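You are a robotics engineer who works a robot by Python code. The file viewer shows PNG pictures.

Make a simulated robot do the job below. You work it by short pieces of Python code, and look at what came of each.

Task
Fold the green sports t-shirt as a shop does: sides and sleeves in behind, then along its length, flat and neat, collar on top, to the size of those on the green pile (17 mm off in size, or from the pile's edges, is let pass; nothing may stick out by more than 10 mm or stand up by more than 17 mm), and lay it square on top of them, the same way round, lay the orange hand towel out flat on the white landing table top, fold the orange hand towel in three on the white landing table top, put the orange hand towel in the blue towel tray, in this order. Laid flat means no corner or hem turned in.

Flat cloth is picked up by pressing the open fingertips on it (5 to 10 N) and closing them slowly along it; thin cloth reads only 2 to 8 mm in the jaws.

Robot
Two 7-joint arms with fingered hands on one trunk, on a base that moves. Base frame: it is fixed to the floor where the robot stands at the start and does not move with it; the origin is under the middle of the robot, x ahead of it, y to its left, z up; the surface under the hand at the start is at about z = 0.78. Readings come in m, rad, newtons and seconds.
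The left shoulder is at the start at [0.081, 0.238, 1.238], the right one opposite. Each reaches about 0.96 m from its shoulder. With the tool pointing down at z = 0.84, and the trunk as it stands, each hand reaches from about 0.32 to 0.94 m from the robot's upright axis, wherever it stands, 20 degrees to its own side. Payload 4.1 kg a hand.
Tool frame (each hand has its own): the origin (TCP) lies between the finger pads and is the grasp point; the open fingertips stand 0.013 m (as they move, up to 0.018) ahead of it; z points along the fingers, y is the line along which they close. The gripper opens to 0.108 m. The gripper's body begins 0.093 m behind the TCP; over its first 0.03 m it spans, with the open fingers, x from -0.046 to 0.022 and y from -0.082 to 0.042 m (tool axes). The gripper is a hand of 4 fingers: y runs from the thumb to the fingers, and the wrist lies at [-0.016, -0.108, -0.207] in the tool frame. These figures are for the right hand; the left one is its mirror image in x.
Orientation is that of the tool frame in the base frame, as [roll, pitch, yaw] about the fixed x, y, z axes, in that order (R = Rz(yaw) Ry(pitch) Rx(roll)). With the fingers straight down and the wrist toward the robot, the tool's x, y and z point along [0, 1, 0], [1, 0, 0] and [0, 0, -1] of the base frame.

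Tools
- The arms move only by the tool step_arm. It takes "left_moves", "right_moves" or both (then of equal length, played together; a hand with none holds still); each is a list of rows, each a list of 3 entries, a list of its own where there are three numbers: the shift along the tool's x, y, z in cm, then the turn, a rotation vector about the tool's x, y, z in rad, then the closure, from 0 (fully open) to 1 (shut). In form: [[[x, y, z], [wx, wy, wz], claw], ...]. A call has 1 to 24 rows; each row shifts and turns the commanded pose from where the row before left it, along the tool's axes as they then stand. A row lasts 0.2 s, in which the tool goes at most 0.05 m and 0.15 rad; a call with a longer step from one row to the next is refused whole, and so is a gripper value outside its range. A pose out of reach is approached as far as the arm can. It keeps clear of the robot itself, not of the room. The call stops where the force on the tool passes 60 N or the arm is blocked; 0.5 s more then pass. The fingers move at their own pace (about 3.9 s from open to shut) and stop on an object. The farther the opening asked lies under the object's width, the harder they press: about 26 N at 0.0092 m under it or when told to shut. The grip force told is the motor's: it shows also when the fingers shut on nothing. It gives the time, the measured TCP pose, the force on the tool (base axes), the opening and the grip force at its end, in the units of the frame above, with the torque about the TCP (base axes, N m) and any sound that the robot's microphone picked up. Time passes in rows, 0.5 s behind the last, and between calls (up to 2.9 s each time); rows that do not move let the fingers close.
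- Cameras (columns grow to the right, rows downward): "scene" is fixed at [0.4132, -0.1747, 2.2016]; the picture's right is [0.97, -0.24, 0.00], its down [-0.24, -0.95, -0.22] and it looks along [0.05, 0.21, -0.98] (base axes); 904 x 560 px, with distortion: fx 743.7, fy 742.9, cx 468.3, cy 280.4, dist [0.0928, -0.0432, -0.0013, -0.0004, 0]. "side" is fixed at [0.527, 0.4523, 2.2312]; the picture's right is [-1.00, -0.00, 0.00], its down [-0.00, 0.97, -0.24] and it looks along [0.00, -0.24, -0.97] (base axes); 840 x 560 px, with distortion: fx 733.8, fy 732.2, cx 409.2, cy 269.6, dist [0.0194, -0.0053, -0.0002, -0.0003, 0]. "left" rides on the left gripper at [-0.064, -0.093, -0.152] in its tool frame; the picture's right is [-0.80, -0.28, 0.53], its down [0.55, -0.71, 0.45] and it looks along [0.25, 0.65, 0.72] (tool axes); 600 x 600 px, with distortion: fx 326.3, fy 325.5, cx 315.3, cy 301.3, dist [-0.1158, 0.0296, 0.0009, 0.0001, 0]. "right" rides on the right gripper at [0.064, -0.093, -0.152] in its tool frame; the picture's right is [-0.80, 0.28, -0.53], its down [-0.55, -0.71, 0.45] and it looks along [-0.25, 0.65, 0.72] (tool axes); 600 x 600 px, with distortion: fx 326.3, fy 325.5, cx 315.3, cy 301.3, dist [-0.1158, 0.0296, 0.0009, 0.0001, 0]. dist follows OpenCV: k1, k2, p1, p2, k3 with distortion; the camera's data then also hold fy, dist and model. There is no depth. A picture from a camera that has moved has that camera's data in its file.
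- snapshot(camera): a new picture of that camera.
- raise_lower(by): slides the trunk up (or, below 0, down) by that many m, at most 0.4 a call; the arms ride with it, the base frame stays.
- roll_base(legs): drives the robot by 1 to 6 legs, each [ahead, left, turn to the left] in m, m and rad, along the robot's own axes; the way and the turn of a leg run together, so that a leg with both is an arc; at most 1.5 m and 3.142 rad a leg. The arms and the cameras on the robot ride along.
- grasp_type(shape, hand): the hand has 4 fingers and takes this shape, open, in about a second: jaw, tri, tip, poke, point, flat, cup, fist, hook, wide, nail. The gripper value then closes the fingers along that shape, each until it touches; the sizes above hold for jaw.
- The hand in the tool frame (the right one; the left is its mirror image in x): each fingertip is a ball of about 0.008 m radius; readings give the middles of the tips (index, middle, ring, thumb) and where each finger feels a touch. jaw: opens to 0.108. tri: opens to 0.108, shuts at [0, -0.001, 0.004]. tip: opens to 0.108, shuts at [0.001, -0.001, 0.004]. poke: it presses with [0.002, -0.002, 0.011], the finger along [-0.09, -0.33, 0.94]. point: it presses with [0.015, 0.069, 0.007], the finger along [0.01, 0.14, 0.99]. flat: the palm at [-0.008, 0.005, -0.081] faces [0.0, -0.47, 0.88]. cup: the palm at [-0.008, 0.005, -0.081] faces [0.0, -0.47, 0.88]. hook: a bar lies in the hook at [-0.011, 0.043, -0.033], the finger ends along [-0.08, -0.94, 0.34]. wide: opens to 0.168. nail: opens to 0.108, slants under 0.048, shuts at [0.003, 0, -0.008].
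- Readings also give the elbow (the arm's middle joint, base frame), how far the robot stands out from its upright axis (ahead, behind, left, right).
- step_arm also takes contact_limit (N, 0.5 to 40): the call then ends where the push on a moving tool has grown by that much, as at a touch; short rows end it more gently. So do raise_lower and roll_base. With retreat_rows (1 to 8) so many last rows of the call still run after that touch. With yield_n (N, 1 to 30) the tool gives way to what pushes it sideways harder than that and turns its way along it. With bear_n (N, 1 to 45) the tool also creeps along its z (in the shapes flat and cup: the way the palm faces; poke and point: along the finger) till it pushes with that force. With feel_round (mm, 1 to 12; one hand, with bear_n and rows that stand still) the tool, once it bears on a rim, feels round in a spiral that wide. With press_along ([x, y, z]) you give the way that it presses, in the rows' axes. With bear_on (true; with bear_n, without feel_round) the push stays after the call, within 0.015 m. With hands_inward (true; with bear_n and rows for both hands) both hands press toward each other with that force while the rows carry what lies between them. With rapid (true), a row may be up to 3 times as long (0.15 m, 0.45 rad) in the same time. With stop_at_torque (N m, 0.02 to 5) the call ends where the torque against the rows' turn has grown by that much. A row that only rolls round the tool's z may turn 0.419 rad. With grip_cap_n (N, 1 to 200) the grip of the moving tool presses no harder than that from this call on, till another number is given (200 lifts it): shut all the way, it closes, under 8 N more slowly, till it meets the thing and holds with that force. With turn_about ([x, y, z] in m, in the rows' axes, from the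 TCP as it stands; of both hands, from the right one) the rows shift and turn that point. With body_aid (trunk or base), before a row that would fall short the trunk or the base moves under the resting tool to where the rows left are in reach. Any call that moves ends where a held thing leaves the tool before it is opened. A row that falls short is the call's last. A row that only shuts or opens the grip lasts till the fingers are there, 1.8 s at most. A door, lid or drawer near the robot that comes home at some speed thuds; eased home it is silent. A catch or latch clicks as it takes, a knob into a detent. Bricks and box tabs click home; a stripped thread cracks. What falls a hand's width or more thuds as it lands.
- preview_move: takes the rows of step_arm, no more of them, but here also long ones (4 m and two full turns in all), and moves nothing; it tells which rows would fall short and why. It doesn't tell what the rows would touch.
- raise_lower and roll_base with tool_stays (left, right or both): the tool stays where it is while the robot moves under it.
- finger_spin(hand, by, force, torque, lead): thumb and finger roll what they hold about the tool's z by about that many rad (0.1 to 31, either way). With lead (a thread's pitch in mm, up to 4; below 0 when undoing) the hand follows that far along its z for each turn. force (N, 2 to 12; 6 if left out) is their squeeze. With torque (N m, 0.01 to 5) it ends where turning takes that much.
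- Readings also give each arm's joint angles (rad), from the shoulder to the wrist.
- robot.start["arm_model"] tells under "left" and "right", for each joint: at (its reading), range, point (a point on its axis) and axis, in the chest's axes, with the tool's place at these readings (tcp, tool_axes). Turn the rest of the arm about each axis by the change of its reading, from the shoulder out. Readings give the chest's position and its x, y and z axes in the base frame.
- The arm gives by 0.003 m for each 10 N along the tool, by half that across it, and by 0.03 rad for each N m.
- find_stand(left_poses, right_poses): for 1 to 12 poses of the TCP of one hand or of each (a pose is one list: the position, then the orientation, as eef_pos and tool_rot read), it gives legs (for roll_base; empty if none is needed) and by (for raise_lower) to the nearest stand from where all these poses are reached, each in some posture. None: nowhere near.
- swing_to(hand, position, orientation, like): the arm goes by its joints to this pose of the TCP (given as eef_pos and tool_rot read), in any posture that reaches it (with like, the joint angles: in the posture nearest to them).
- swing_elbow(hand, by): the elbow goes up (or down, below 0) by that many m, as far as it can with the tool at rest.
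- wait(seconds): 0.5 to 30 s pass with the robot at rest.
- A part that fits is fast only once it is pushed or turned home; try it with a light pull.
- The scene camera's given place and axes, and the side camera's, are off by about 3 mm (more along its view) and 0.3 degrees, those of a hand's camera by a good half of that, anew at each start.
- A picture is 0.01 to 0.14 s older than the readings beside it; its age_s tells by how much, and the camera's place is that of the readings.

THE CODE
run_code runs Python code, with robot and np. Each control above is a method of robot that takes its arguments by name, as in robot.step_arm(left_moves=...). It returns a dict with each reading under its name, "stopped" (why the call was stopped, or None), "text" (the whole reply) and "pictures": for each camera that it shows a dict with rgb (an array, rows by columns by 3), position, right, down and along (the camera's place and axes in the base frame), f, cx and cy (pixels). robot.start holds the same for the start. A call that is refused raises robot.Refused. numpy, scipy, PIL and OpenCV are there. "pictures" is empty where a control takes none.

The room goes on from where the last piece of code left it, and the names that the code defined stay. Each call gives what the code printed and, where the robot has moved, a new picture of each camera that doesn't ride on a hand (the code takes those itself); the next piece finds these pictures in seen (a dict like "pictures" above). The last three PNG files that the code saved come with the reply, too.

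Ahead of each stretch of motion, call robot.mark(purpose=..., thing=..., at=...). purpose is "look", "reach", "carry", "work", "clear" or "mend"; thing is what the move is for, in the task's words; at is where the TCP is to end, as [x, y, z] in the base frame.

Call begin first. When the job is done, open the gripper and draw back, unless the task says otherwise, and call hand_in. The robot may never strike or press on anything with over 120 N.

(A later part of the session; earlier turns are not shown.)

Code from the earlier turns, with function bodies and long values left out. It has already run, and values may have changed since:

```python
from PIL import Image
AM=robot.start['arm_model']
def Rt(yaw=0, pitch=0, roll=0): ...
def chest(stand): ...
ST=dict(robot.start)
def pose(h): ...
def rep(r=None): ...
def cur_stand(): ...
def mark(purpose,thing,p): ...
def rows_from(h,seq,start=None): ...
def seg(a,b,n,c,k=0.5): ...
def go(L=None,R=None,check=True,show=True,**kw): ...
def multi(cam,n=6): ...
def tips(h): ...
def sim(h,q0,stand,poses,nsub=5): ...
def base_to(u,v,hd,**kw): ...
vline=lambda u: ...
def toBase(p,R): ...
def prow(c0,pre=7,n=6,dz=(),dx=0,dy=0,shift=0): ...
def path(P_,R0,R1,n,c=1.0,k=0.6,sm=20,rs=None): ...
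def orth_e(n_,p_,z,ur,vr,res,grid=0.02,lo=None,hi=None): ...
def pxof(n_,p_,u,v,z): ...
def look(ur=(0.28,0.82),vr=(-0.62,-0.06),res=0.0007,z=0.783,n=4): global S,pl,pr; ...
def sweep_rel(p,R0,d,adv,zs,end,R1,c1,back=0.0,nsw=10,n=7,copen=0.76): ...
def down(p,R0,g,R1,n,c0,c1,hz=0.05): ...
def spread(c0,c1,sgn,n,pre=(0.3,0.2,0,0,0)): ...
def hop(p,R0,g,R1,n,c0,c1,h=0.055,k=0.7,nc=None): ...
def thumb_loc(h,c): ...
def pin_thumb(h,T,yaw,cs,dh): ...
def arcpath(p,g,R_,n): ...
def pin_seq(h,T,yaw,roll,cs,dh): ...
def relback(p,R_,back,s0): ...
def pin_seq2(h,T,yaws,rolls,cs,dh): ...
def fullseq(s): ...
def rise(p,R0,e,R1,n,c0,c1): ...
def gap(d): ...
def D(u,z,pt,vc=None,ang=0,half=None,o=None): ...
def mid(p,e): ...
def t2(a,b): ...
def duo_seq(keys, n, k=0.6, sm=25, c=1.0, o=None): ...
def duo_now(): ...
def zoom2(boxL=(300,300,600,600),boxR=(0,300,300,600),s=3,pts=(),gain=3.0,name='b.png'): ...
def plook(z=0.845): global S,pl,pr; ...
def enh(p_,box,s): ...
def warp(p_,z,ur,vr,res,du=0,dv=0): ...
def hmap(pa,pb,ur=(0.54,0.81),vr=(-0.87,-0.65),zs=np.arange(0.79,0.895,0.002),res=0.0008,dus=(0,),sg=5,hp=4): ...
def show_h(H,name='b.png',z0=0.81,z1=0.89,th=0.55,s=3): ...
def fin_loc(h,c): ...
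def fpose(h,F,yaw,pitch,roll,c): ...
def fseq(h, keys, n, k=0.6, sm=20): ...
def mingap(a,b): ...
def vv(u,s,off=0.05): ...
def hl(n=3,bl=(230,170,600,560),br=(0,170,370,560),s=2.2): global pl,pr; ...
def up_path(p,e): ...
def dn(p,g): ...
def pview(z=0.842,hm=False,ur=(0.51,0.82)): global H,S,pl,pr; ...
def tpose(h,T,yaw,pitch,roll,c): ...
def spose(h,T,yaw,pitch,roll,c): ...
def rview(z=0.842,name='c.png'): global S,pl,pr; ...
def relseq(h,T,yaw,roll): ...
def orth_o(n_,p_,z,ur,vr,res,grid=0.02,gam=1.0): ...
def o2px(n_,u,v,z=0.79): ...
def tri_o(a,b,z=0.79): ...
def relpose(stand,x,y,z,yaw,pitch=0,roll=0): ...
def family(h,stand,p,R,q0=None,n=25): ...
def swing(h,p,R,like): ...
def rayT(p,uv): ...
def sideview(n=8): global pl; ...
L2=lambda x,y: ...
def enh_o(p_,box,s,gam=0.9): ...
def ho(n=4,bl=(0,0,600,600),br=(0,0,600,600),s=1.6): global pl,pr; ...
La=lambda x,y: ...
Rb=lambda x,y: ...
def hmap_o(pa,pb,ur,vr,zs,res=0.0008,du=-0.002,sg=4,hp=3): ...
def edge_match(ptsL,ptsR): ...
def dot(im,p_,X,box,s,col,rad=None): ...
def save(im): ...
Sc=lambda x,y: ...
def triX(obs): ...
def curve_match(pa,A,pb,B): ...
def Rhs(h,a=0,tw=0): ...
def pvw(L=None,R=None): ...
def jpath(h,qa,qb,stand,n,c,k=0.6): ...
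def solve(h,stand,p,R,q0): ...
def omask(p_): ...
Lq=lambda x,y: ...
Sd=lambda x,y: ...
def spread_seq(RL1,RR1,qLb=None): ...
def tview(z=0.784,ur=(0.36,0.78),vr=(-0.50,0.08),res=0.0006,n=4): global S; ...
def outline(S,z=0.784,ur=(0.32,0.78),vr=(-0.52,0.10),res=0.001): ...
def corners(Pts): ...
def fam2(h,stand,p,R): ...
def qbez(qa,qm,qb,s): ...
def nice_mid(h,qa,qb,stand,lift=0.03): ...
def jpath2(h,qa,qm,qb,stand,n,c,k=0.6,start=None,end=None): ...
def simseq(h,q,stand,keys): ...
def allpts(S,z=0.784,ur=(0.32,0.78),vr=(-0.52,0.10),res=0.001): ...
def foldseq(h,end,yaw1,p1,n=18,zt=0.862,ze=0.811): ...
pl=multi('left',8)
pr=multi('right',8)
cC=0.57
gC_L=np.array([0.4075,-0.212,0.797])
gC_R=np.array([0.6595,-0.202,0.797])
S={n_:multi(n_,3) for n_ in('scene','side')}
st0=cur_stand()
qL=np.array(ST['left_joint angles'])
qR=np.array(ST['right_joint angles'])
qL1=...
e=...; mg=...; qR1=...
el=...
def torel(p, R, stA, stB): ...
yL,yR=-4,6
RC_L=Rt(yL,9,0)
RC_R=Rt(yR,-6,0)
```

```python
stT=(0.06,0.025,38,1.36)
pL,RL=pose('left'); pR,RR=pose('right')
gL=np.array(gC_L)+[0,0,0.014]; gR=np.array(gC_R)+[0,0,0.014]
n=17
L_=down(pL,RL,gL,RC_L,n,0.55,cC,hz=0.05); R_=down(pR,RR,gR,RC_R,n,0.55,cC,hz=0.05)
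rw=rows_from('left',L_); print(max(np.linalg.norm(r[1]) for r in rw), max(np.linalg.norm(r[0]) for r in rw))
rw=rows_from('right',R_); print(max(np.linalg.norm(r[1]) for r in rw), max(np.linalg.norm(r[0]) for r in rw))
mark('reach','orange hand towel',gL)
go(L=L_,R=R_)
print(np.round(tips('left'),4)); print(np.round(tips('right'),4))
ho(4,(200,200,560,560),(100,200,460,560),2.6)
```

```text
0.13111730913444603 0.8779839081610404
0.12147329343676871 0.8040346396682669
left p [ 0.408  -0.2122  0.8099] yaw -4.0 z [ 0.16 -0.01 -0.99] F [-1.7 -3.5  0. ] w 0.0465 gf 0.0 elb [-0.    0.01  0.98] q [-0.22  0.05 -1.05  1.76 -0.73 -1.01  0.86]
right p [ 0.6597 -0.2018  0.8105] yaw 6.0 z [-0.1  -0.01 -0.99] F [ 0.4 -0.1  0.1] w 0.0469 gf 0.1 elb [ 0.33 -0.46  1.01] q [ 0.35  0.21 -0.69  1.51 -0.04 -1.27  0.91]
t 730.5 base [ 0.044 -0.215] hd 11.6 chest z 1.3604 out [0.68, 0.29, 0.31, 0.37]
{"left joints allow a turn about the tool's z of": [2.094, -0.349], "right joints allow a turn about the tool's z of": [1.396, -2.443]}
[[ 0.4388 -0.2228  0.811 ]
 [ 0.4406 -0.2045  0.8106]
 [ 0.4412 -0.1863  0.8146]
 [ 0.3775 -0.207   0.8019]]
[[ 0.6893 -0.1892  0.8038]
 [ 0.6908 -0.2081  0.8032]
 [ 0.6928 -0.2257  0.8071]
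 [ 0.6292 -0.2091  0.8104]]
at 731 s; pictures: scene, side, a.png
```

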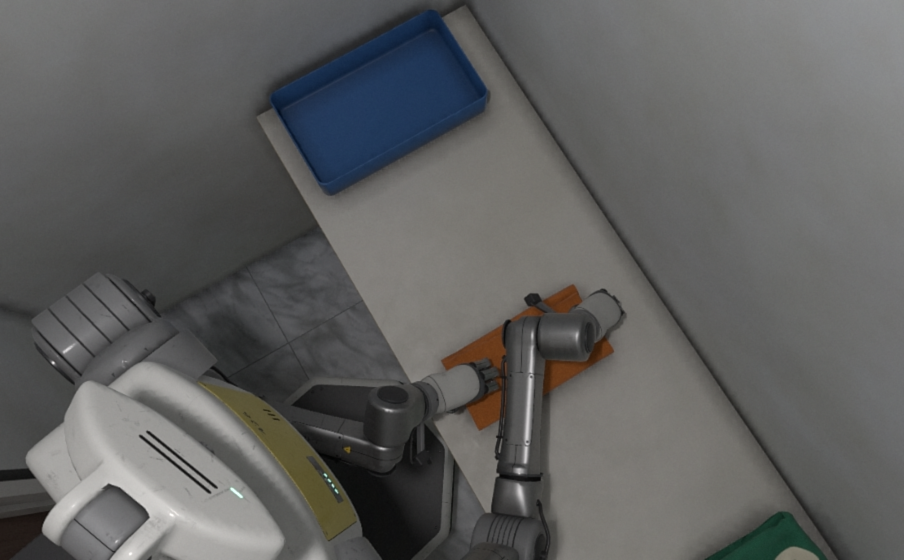

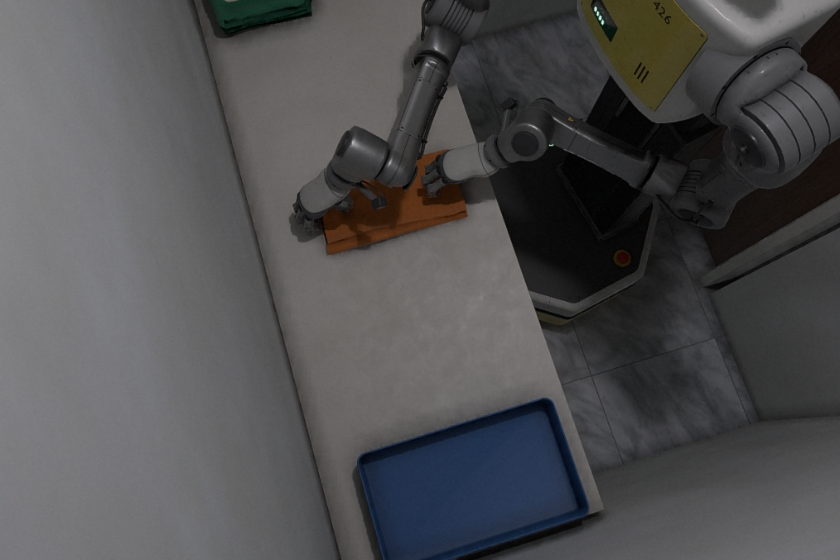

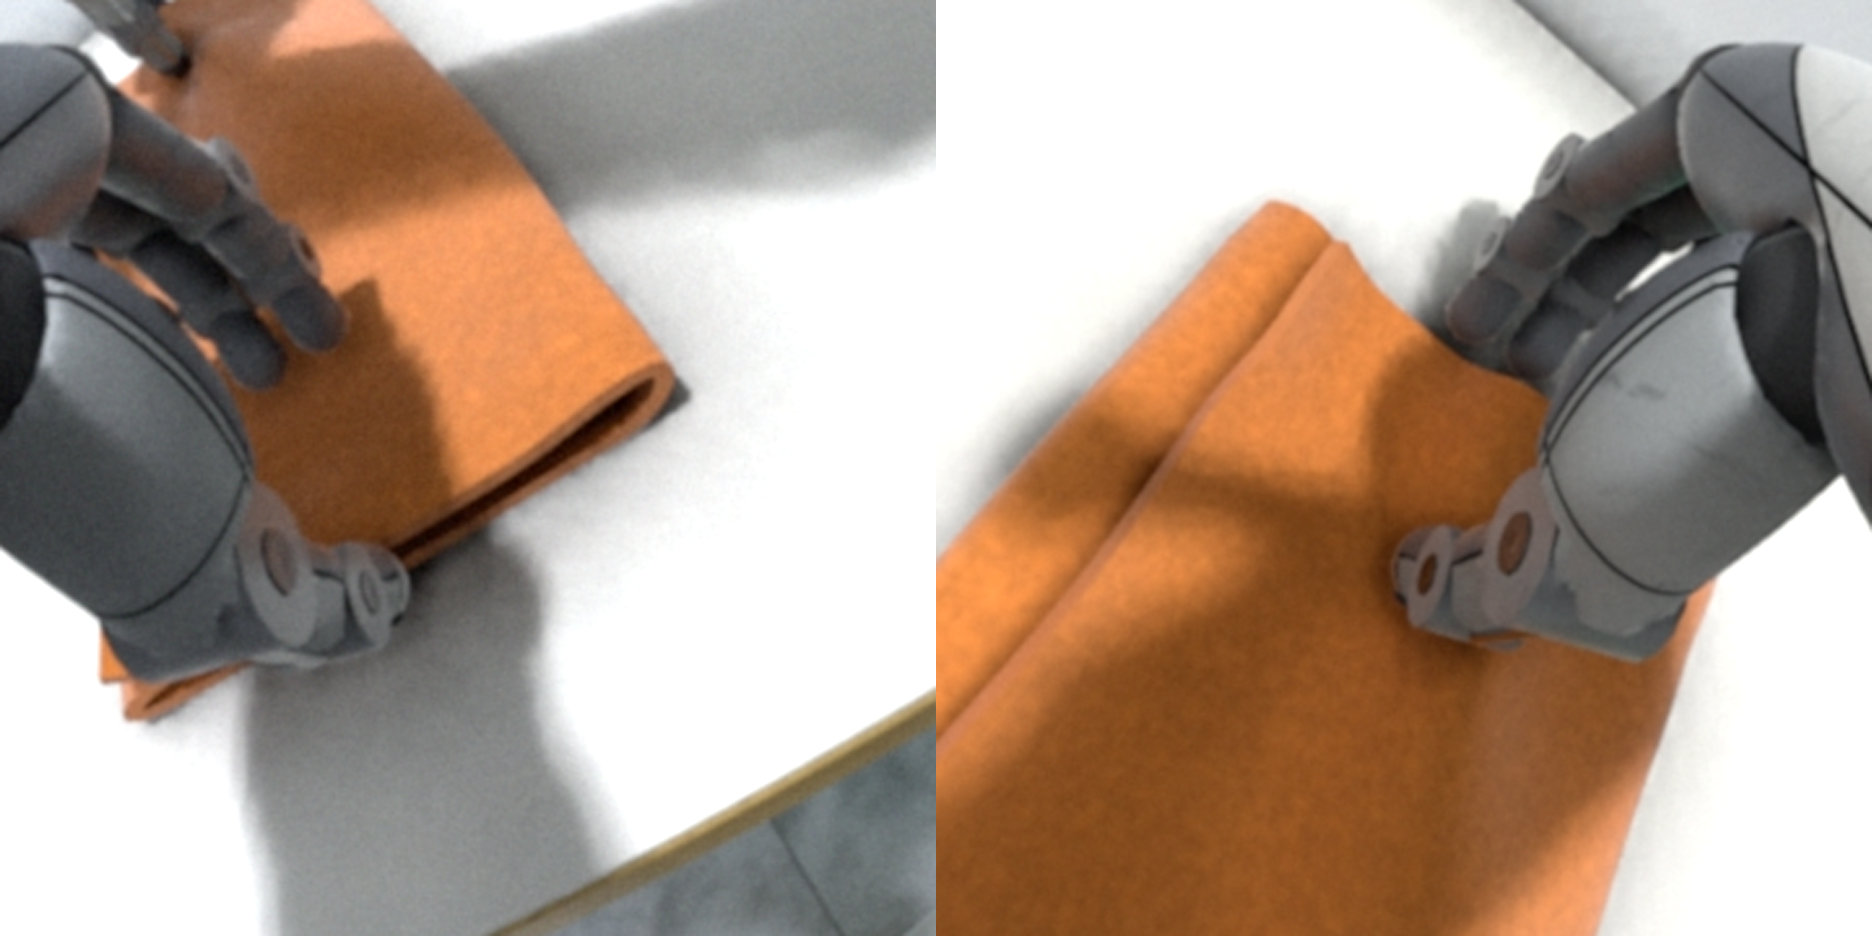

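```python
rep()
try:
    for px in [(365.4,415.4),(453.8,359.6),(276.9,465.4)]: print('near',np.round(rayT('left',pl,[px],0.783),4))
    for px in [(297.7,332.7),(324.6,345.4),(257.3,294.2)]: print('far',np.round(rayT('right',pr,[px],0.791),4))
except Exception as e: print('ERR',e)
```

```text
left p [ 0.408  -0.2122  0.8099] yaw -4.0 z [ 0.16 -0.01 -0.99] F [-1.7 -3.5  0. ] w 0.0465 gf 0.0 elb [-0.    0.01  0.98] q [-0.22  0.05 -1.05  1.76 -0.73 -1.01  0.86]
right p [ 0.6597 -0.2018  0.8105] yaw 6.0 z [-0.1  -0.01 -0.99] F [ 0.4 -0.1  0.1] w 0.0469 gf 0.1 elb [ 0.33 -0.46  1.01] q [ 0.35  0.21 -0.69  1.51 -0.04 -1.27  0.91]
t 730.5 base [ 0.044 -0.215] hd 11.6 chest z 1.3604 out [0.68, 0.29, 0.31, 0.37]
ERR rayT() takes 2 positional arguments but 4 were given
at 731 s; pictures: none, as the robot has not moved
```

```python
def onz(p,uv,z):
    o,d=rayT(p,uv); return o+d*(z-o[2])/d[2]
for px in [(365.4,415.4),(453.8,359.6),(276.9,465.4)]: print('near',np.round(onz(pl,px,0.783),4))
for px in [(297.7,332.7),(324.6,345.4),(257.3,294.2)]: print('far',np.round(onz(pr,px,0.791),4))
def endpinch(h,inner,yaw,p0,p1,n=9,c0=0.57,cend=0.90):
    # inner tip stays; the hand tilts on while it shuts so that the outer tip stays on the table
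    loc=fin_loc if h=='left' else thumb_loc; out=thumb_loc if h=='left' else fin_loc
    seq=[]
    for i in range(n+3):
        c=min(1,c0+(1-c0)*i/n); ce=min(c,cend); s=min(1,(ce-c0)/(cend-c0))
        R_=Rt(yaw,p0+(p1-p0)*s,0); l=loc(h,ce).copy(); l[0]=loc(h,c0)[0]
        p=np.array(inner)-R_@l-[0,0,0.0015*s]; seq.append((p,R_,c))
        print(h,'c %.2f'%c,np.round(p,4),'outer',np.round(p+R_@out(h,ce),4))
    return seq
sL=endpinch('left',(0.4385,-0.2045,0.7985),yL,9,16)
sR=endpinch('right',(0.6305,-0.2091,0.7965),yR,-6,-12)
```

```text
near [ 0.3812 -0.2162  0.783 ]
near [ 0.3803 -0.2737  0.783 ]
near [ 0.3838 -0.1508  0.783 ]
far [ 0.6836 -0.1893  0.791 ]
far [ 0.6887 -0.2098  0.791 ]
far [ 0.6875 -0.1535  0.791 ]
left c 0.57 [ 0.4064 -0.2123  0.7976] outer [ 0.3764 -0.2077  0.7902]
left c 0.62 [ 0.409  -0.2125  0.7972] outer [ 0.3816 -0.2085  0.7898]
left c 0.67 [ 0.4115 -0.2126  0.797 ] outer [ 0.3868 -0.2092  0.7896]
left c 0.71 [ 0.4141 -0.2128  0.7969] outer [ 0.3919 -0.21    0.7895]
left c 0.76 [ 0.4166 -0.213   0.7968] outer [ 0.397  -0.2107  0.7897]
left c 0.81 [ 0.4191 -0.2132  0.7968] outer [ 0.4021 -0.2114  0.79  ]
left c 0.86 [ 0.4216 -0.2133  0.797 ] outer [ 0.4072 -0.2122  0.7905]
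left c 0.90 [ 0.4239 -0.2135  0.7972] outer [ 0.4117 -0.2129  0.7911]
left c 0.95 [ 0.4239 -0.2135  0.7972] outer [ 0.4117 -0.2129  0.7911]
left c 1.00 [ 0.4239 -0.2135  0.7972] outer [ 0.4117 -0.2129  0.7911]
left c 1.00 [ 0.4239 -0.2135  0.7972] outer [ 0.4117 -0.2129  0.7911]
left c 1.00 [ 0.4239 -0.2135  0.7972] outer [ 0.4117 -0.2129  0.7911]
right c 0.57 [ 0.6612 -0.2034  0.7957] outer [ 0.6927 -0.2102  0.7885]
right c 0.62 [ 0.6586 -0.2037  0.7954] outer [ 0.6875 -0.2107  0.788 ]
right c 0.67 [ 0.6561 -0.204   0.7951] outer [ 0.6823 -0.2113  0.7876]
right c 0.71 [ 0.6536 -0.2042  0.7948] outer [ 0.6771 -0.2118  0.7874]
right c 0.76 [ 0.651  -0.2045  0.7947] outer [ 0.6719 -0.2123  0.7873]
right c 0.81 [ 0.6485 -0.2048  0.7946] outer [ 0.6668 -0.2129  0.7874]
right c 0.86 [ 0.646  -0.205   0.7946] outer [ 0.6616 -0.2134  0.7876]
right c 0.90 [ 0.6437 -0.2053  0.7947] outer [ 0.657  -0.2139  0.788 ]
right c 0.95 [ 0.6437 -0.2053  0.7947] outer [ 0.657  -0.2139  0.788 ]
right c 1.00 [ 0.6437 -0.2053  0.7947] outer [ 0.657  -0.2139  0.788 ]
right c 1.00 [ 0.6437 -0.2053  0.7947] outer [ 0.657  -0.2139  0.788 ]
right c 1.00 [ 0.6437 -0.2053  0.7947] outer [ 0.657  -0.2139  0.788 ]
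at 731 s; pictures: none, as the robot has not moved
```

```python
import io,contextlib
with contextlib.redirect_stdout(io.StringIO()):
    sL=endpinch('left',(0.4355,-0.2045,0.7990),yL,8,16)
    sR=endpinch('right',(0.6315,-0.2085,0.7990),yR,-6,-12)
def withpre(h,s):
    p,R_=pose(h); g,Rg,c=s[0]
    pre=[(np.r_[g[:2],0.5*(p[2]+g[2])],Rg,c),(g,Rg,c)]+[(g,Rg,c)]*6
    return pre+s[1:]
Lq=withpre('left',sL); Rq=withpre('right',sR); print(len(Lq))
mark('reach','orange hand towel',sL[-1][0])
r=go(L=Lq,R=Rq,bear_n=6.5)
print(np.round(tips('left'),4)); print(np.round(tips('right'),4))
print(r['text'][:1500])
ho(4,(200,200,560,560),(100,200,460,560),2.6)
```

```text
19
left p [ 0.4213 -0.2146  0.7971] yaw -4.2 z [ 0.28 -0.02 -0.96] F [-0.6 -2.7  7.3] w 0.0095 gf 25.7 elb [-0.01  0.01  0.98] q [-0.23  0.06 -1.03  1.65 -0.92 -0.83  1.03]
right p [ 0.6461 -0.204   0.7981] yaw 6.1 z [-0.2  -0.02 -0.98] F [ 3.3 -0.1  7.8] w 0.0109 gf 25.9 elb [ 0.33 -0.45  1.01] q [ 0.36  0.2  -0.68  1.48  0.04 -1.33  0.87]
t 734.8 base [ 0.044 -0.215] hd 11.6 chest z 1.3605 out [0.66, 0.29, 0.31, 0.36]
{'left_mean force': [-0.91, -2.61, 6.75], 'right_mean force': [3.06, 0.53, 7.13], "left joints allow a turn about the tool's z of": [2.443, -0.349], "right joints allow a turn about the tool's z of": [1.745, -2.094]}
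[[ 0.4337 -0.2235  0.795 ]
 [ 0.4359 -0.206   0.7972]
 [ 0.4321 -0.1877  0.799 ]
 [ 0.4175 -0.2162  0.7964]]
[[ 0.6556 -0.1961  0.792 ]
 [ 0.6603 -0.2125  0.7918]
 [ 0.6587 -0.2295  0.7951]
 [ 0.6381 -0.2037  0.7987]]
time: 734.8
left_eef_pos: [0.4651, -0.0853, 0.7971]
left_tool_rot: [2.855, 0.0, 1.787]
left_wrist_force: [0.2, -2.8, 7.3]
left_mean force: [-0.91, -2.61, 6.75]
left_ft_torque: [0.06, 0.12, 0.11]
left_gripper_width: 0.0095
left_grip_force: 25.7
left_shape: jaw
left_fingertips: [[-0.008, 0.0118, 0.0057], [0.0097, 0.0134, 0.0038], [0.0276, 0.0089, 0.0006], [-0.0019, -0.0038, -0.0004]]
left_joint angles: [-0.232, 0.065, -1.028, 1.651, -0.92, -0.834, 1.033]
left_elbow: [-0.011, 0.009, 0.983]
right_eef_pos: [0.6774, -0.0109, 0.7981]
right_tool_rot: [-2.937, 0.002, 1.967]
right_wrist_force: [3.2, 0.8, 7.8]
right_mean force: [3.06, 0.53, 7.13]
right_ft_torque: [0.01, 0.07, 0.03]
right_gripper_width: 0.0109
right_grip_force: 25.9
right_shape: jaw
right_fingertips: [[0.0068, 0.0114, 0.0039], [-0.01, 0.0143, 0.0035], [-0.0267, 0.0103, 0.001], [0.0011, -0.0078, 0.001]]
right_joint angles: [0.361, 0.197, -0.675, 1.48, 0.044, -1.33, 0.869]
right_elbow: [0.445, -0.338, 1.014]
left joints allow a turn about the tool's z of: [2.443, -0.349]
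right joints allow a turn about the tool's z of: [1.745, -2.094]
trunk travel left (down, up): [-0.867, 0.073]
robot x, y, heading: [0.104, -0.1936, 0.492]
stands out: [0.66, 0.29, 0.31, 0.36]
chest position: [0.1051, -0.1965, 1.3605]
chest axes: [[0.8818, 0.4715, -0.0011], [-0.4715, 0.8818, 0.0003], [0.0012, 0.0002, 1.0]]
at 735 s; pictures: scene, side, a.png
```

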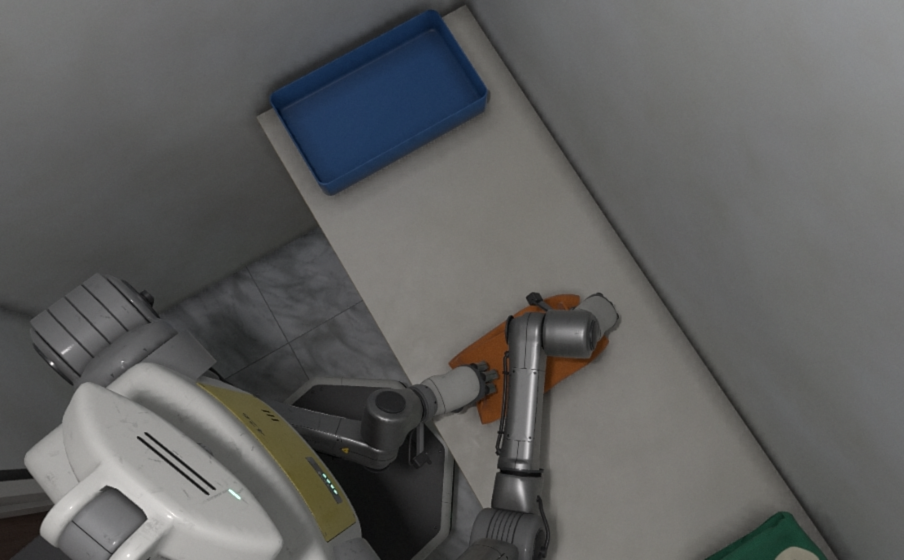

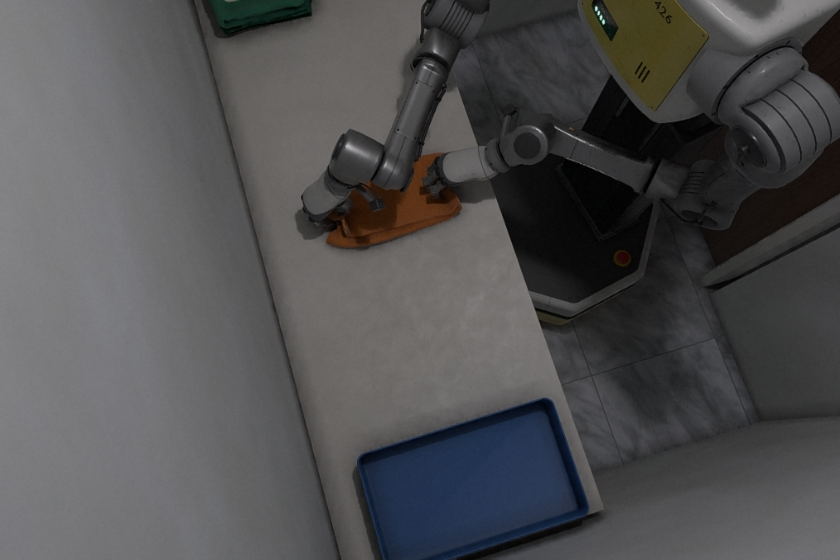

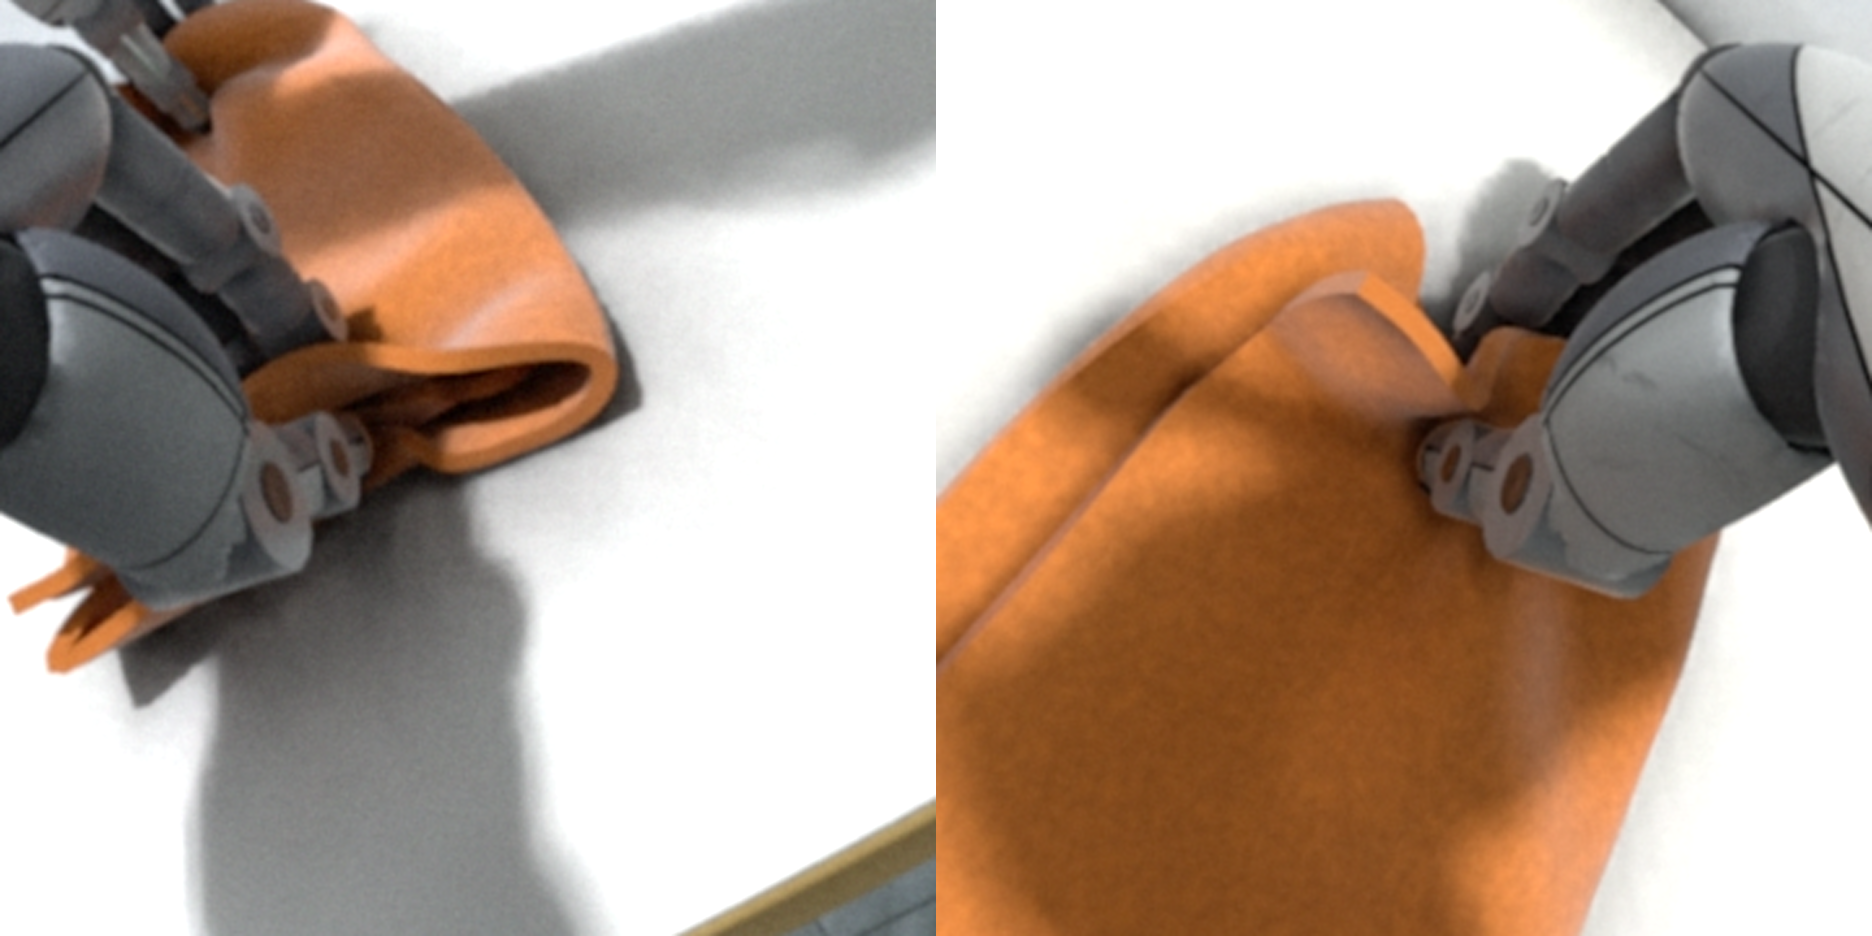

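```python
pL,RL=pose('left'); pR,RR=pose('right')
a=pL+[-0.001,0,0.045]; b=pR+[0.001,0,0.045]
mark('carry','orange hand towel',a)
go(L=seg((pL,RL),(a,RL),7,1.0),R=seg((pR,RR),(b,RR),7,1.0))
ho(4,(200,150,600,550),(60,150,460,550),2.3)
```

```text
left p [ 0.4209 -0.214   0.8398] yaw -4.0 z [ 0.28 -0.02 -0.96] F [-1.1 -1.7 -2.4] w 0.0073 gf 26.0 elb [-0.01  0.01  0.98] q [-0.24  0.06 -1.05  1.79 -0.85 -0.94  0.9 ]
right p [ 0.6454 -0.204   0.8398] yaw 6.0 z [-0.2  -0.02 -0.98] F [ 0.2 -0.3 -2.2] w 0.0095 gf 26.0 elb [ 0.34 -0.46  1.02] q [ 0.38  0.23 -0.68  1.6   0.08 -1.46  0.88]
t 737.5 base [ 0.044 -0.215] hd 11.6 chest z 1.3593 out [0.66, 0.29, 0.31, 0.37]
{"left joints allow a turn about the tool's z of": [2.443, -0.349], "right joints allow a turn about the tool's z of": [1.571, -2.443]}
at 737 s; pictures: scene, side, a.png
```

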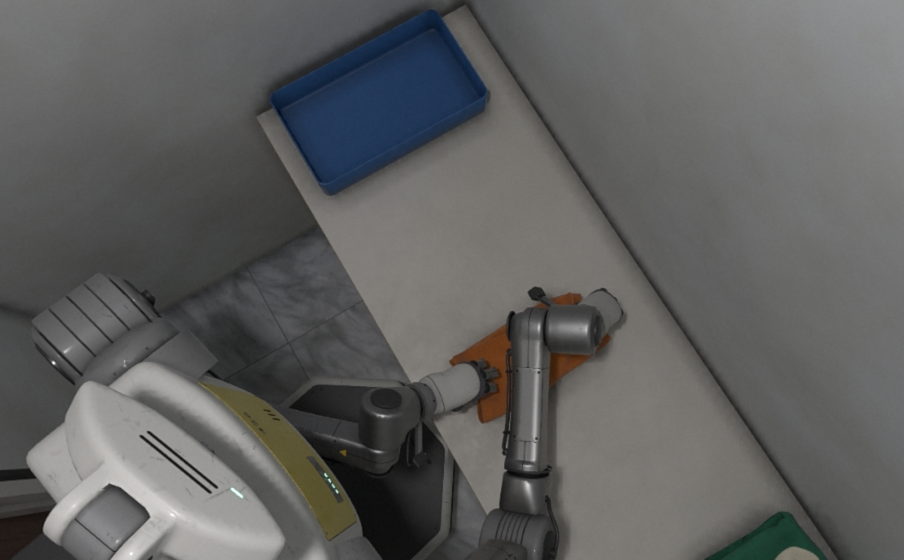

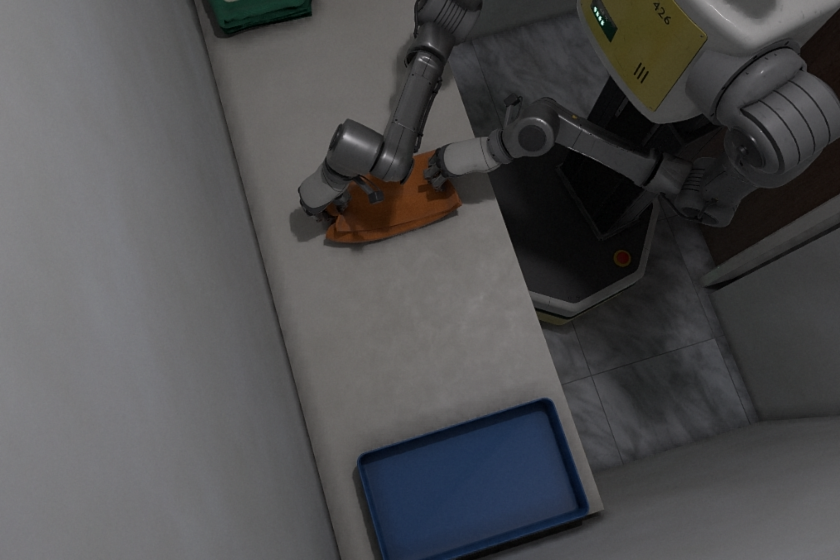

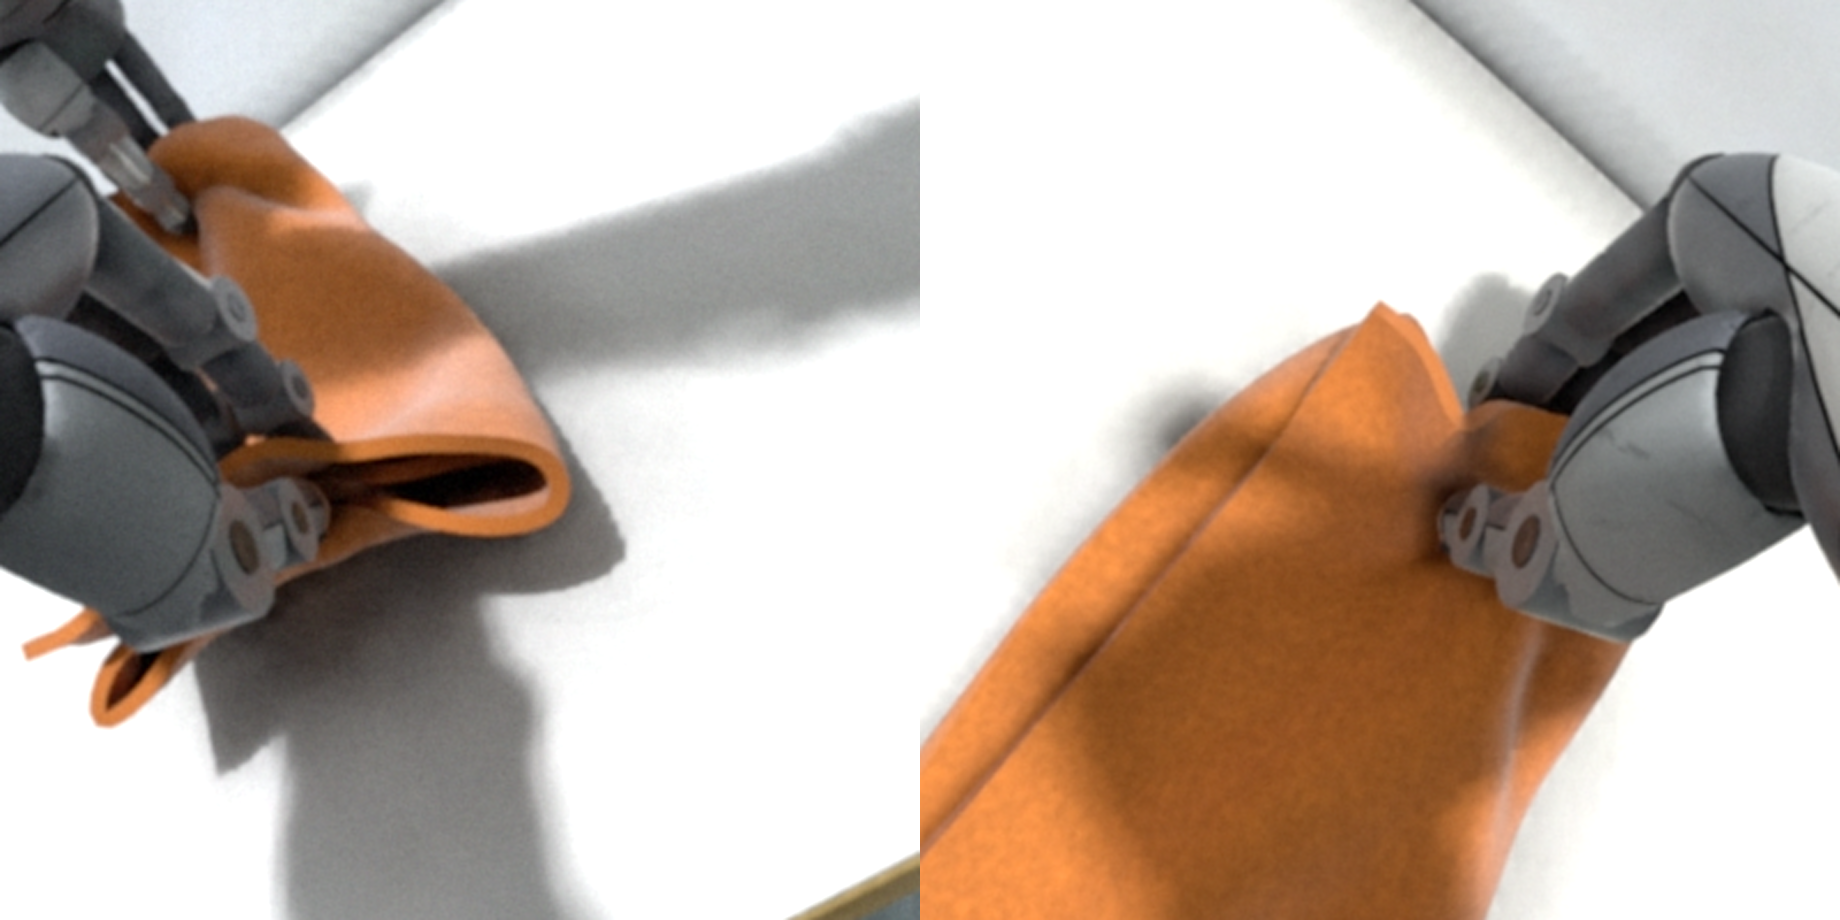

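```python
pL,RL=pose('left'); pR,RR=pose('right')
a=np.r_[pL[:2],0.947]; b=np.r_[pR[:2],0.947]
mark('carry','orange hand towel',(0.432,0.368,0.947))
r=go(L=seg((pL,RL),(a,Rt(yL,14,0)),8,1.0),R=seg((pR,RR),(b,Rt(yR,-10,0)),8,1.0))
if not r.get('stopped') and ST['left_gripper_width']>0.003 and ST['right_gripper_width']>0.003:
    base_to(*stT[:3])
ho(4,(0,0,600,600),(0,0,600,600),1.55)
```

```text
left p [ 0.42   -0.2143  0.9467] yaw -4.0 z [ 0.24 -0.02 -0.97] F [-0.4  0.  -1.2] w 0.0073 gf 26.4 elb [ 0.02 -0.01  0.98] q [-0.18 -0.01 -1.11  2.08 -0.73 -1.29  0.66]
right p [ 0.6459 -0.204   0.947 ] yaw 6.1 z [-0.18 -0.01 -0.98] F [ 1.4 -0.7 -1.6] w 0.0091 gf 25.9 elb [ 0.37 -0.46  1.03] q [ 0.45  0.24 -0.61  1.84  0.13 -1.72  0.86]
t 739.8 base [ 0.044 -0.215] hd 11.6 chest z 1.3605 out [0.66, 0.29, 0.31, 0.37]
{"left joints allow a turn about the tool's z of": [2.269, -0.175], "right joints allow a turn about the tool's z of": [0.524, -4.189]}
left p [0.3974 0.1888 0.9467] yaw 21.9 z [ 0.22  0.09 -0.97] F [-0.4 -2.3 -1.2] w 0.0042 gf 26.0 elb [-0.05  0.19  0.98] q [-0.18 -0.01 -1.11  2.08 -0.73 -1.29  0.66]
right p [0.5952 0.2961 0.9465] yaw 31.9 z [-0.15 -0.09 -0.98] F [ 0.7 -0.  -0.6] w 0.008 gf 25.9 elb [ 0.45 -0.05  1.03] q [ 0.45  0.24 -0.62  1.84  0.12 -1.71  0.86]
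t 742.3 base [0.058 0.019] hd 37.5 chest z 1.3605 out [0.65, 0.29, 0.31, 0.37]
at 743 s; pictures: scene, side, a.png
```

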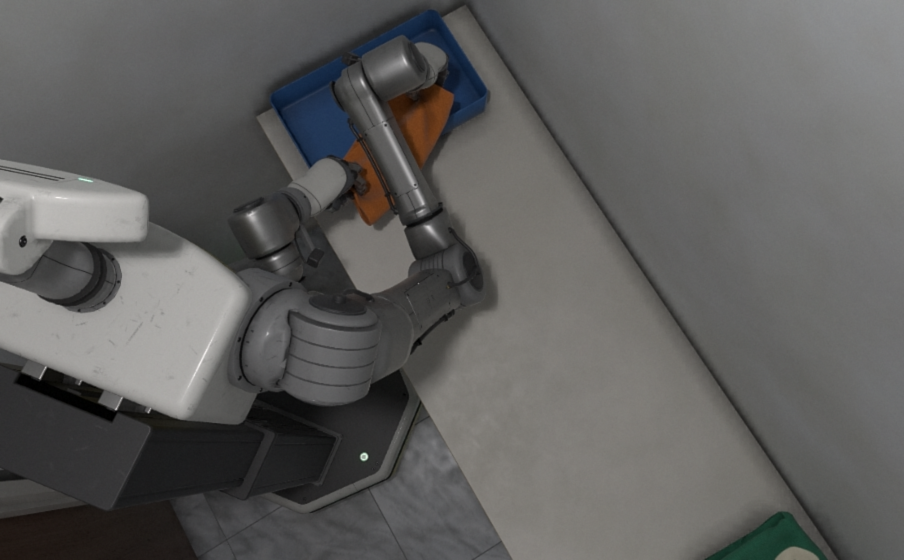

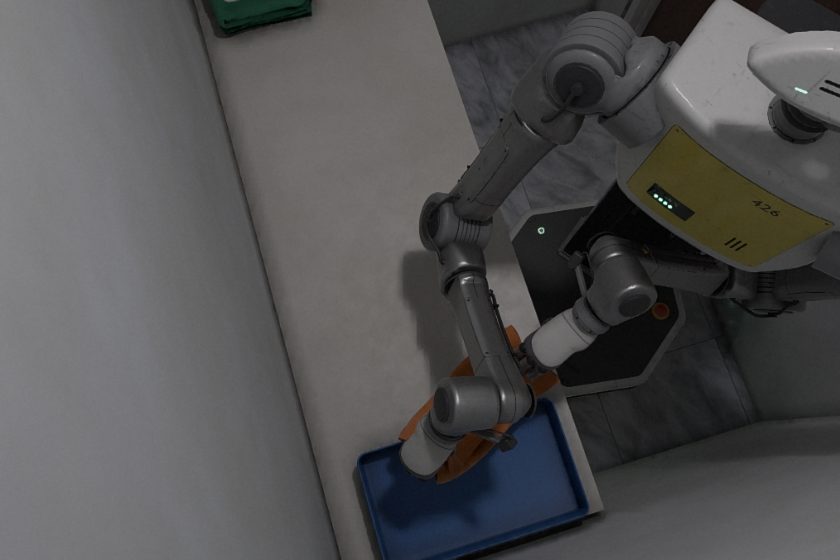

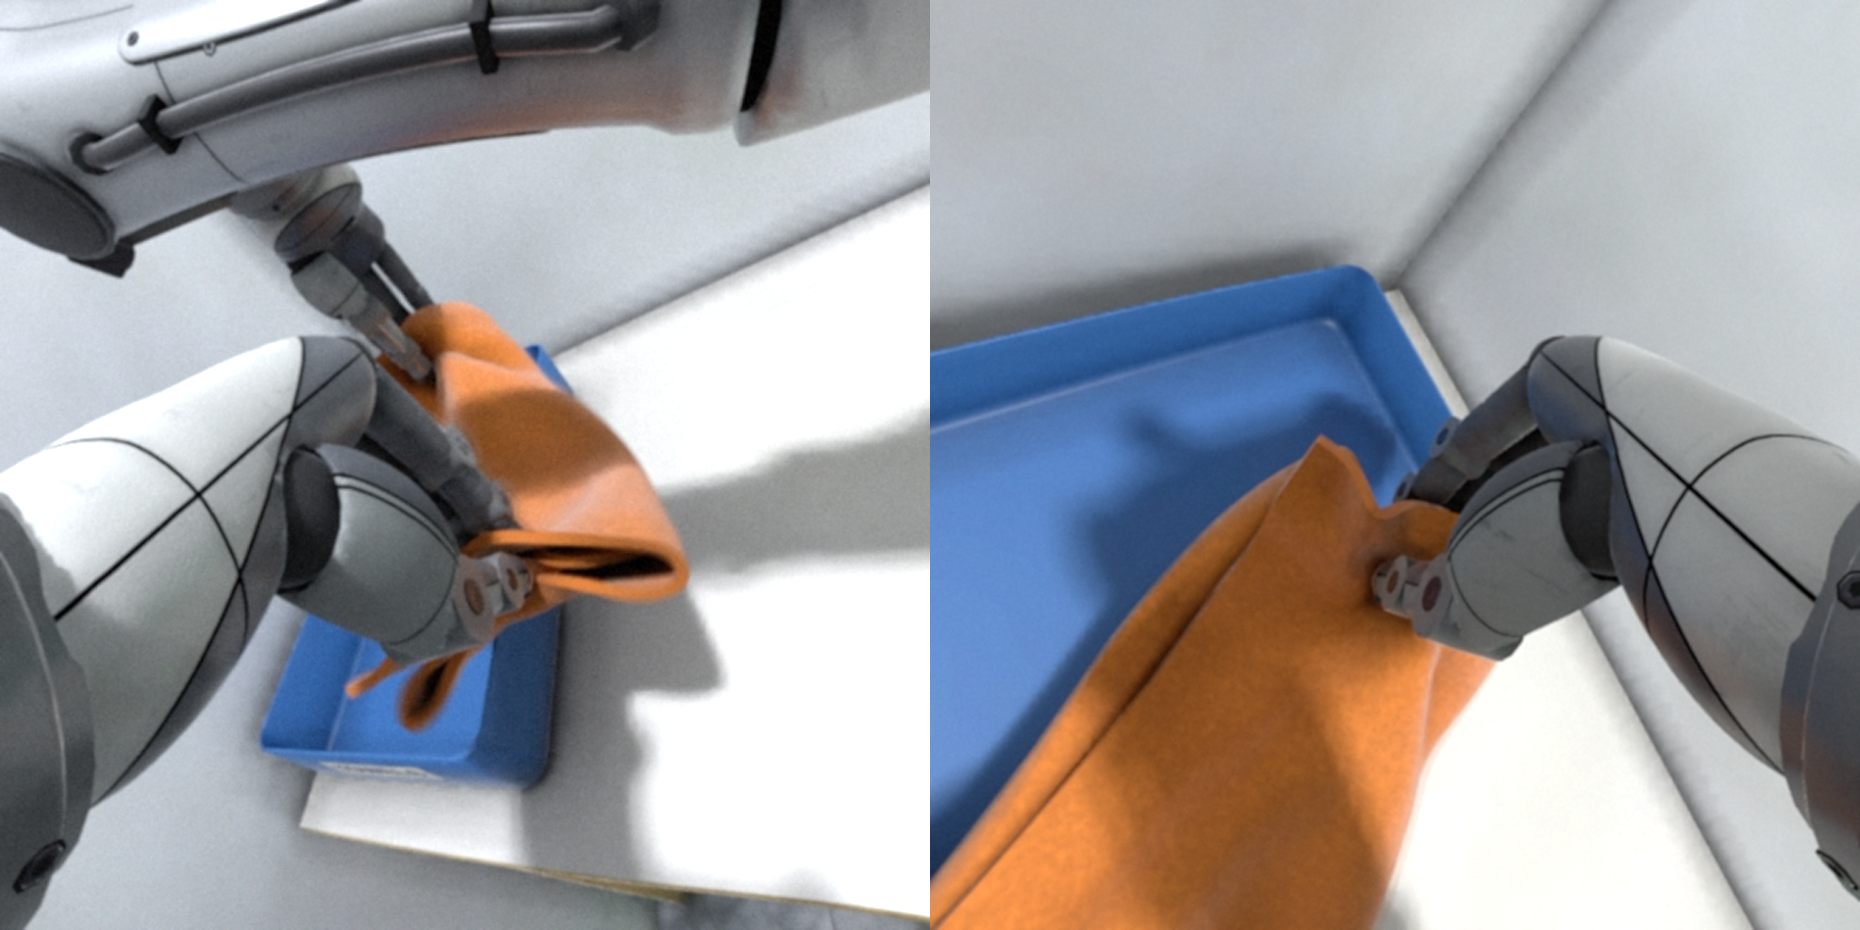

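```python
# rim corners picked in the hand pictures (picture scale 1.55)
for nm,p,px in [('far-left (R)',pr,((1352-930)/1.55,267/1.55)),('left rim (R)',pr,((932-930)/1.55,352/1.55)),('far rim (R)',pr,((1455-930)/1.55,418/1.55)),
                ('near-left (L)',pl,(263/1.55,745/1.55)),('near-right (L)',pl,(470/1.55,758/1.55)),('right rim (L)',pl,(490/1.55,660/1.55)),('left rim (L)',pl,(308/1.55,617/1.55)),('far-right (L)',pl,(535/1.55,347/1.55))]:
    print(nm,np.round(onz(p,px,0.853),4))
for nm,p,px in [('floor far-left (R)',pr,((1330-930)/1.55,322/1.55)),('floor left (R)',pr,((932-930)/1.55,432/1.55)),('floor far (R)',pr,((1415-930)/1.55,468/1.55))]:
    print(nm,np.round(onz(p,px,0.784),4))
st=cur_stand(); qL=np.array(ST['left_joint angles']); qR=np.array(ST['right_joint angles'])
simseq('left',qL,st,[('over',(0.432,0.367,0.935),Rt(yL,14,0)),('in',(0.432,0.367,0.803),Rt(yL,10,0))])
simseq('right',qR,st,[('over',(0.657,0.377,0.935),Rt(yR,-10,0)),('in',(0.657,0.377,0.803),Rt(yR,-6,0))])
```

```text
far-left (R) [0.7162 0.4803 0.853 ]
left rim (R) [0.4801 0.481  0.853 ]
far rim (R) [0.7299 0.3547 0.853 ]
near-left (L) [0.354  0.4628 0.853 ]
near-right (L) [0.3531 0.2647 0.853 ]
right rim (L) [0.4051 0.2624 0.853 ]
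left rim (L) [0.4597 0.4709 0.853 ]
far-right (L) [0.7118 0.2694 0.853 ]
floor far-left (R) [0.7245 0.4781 0.784 ]
floor left (R) [0.4592 0.4772 0.784 ]
floor far (R) [0.7286 0.3415 0.784 ]
left over [ 0.17  0.47 -0.77  2.15  0.23 -1.04  0.31] e 0.0000 mg 0.32 elb [-0.05  0.43  1.01] vmax 0.43 vmin 0.21 zmin 0.97
left in [ 0.12  0.4  -0.83  1.81  0.19 -0.78  0.23] e 0.0001 mg 0.38 elb [-0.05  0.4   1.  ] vmax 0.43 vmin 0.40 zmin 1.00
right over [ 0.68  0.07 -0.56  1.34 -0.01 -1.68  1.21] e 0.0002 mg 0.29 elb [0.46 0.05 1.07] vmax 0.05 vmin -0.04 zmin 1.03
right in [ 0.61  0.04 -0.68  1.02 -0.1  -1.31  1.36] e 0.0002 mg 0.35 elb [0.44 0.04 1.05] vmax 0.05 vmin 0.04 zmin 1.05
at 743 s; pictures: none, as the robot has not moved
```

```python
pL,RL=pose('left'); pR,RR=pose('right')
eL=np.array([0.4295,0.3655,0.826]); eR=np.array([0.654,0.3755,0.826])
m0=(pL+pR)/2; m1=(eL+eR)/2; d0=pR-pL; d1=eR-eL
a0=np.arctan2(d0[1],d0[0]); a1=np.arctan2(d1[1],d1[0]); l0=np.linalg.norm(d0[:2]); l1=np.linalg.norm(d1[:2])
n=22; L_=[];R_=[]
ss=lambda x:(lambda t:t*t*(3-2*t))(np.clip(x,0,1))
for i in range(n):
    t=(i+1)/n; s=ss(t/0.64); sz=ss((t-0.48)/0.52); sp=ss(t/0.5)
    m=m0+(m1-m0)*np.array([s,s,sz]); a=a0+(a1-a0)*s; l=l0+(l1-l0)*s; d=np.array([np.cos(a),np.sin(a),0])*l/2
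    L_.append((m-d,Rt(21.9+(-1-21.9)*s,14+(6-14)*sp+2*sz,0),1.0)); R_.append((m+d,Rt(31.9+(yR-31.9)*s,-10+4*sp,0),1.0))
for h,q,sq in(('left',qL,L_),('right',qR,R_)):
    q1,e,el,wr,mg=sim(h,q,st,[(p,R__) for p,R__,c in sq],nsub=2); print(h,np.round(q1,2),e,mg,'elbow vmax %.3f'%el[:,1].max(),np.round(el[-1],2))
print(np.round([x[0] for x in L_],3)); print(pvw(L_,R_))
```

```text
left [ 0.06  0.29 -0.71  1.88  0.17 -0.95  0.14] 0.00017368974386989896 0.3068358309927066 elbow vmax 0.381 [-0.04  0.36  0.99]
right [ 0.6   0.05 -0.67  1.11 -0.1  -1.39  1.33] 8.89724846103121e-05 0.28297313183816675 elbow vmax 0.043 [0.44 0.04 1.05]
[[0.398 0.191 0.947]
 [0.399 0.198 0.947]
 [0.4   0.209 0.947]
 [0.402 0.223 0.947]
 [0.404 0.239 0.947]
 [0.407 0.257 0.947]
 [0.411 0.276 0.947]
 [0.414 0.294 0.947]
 [0.418 0.313 0.947]
 [0.421 0.329 0.947]
 [0.424 0.344 0.946]
 [0.427 0.355 0.941]
 [0.429 0.363 0.932]
 [0.429 0.365 0.92 ]
 [0.429 0.366 0.906]
 [0.429 0.366 0.891]
 [0.429 0.366 0.875]
 [0.429 0.366 0.86 ]
 [0.429 0.366 0.847]
 [0.429 0.366 0.836]
 [0.429 0.366 0.829]
 [0.429 0.366 0.826]]
every row is in reach
at 743 s; pictures: scene, side
```

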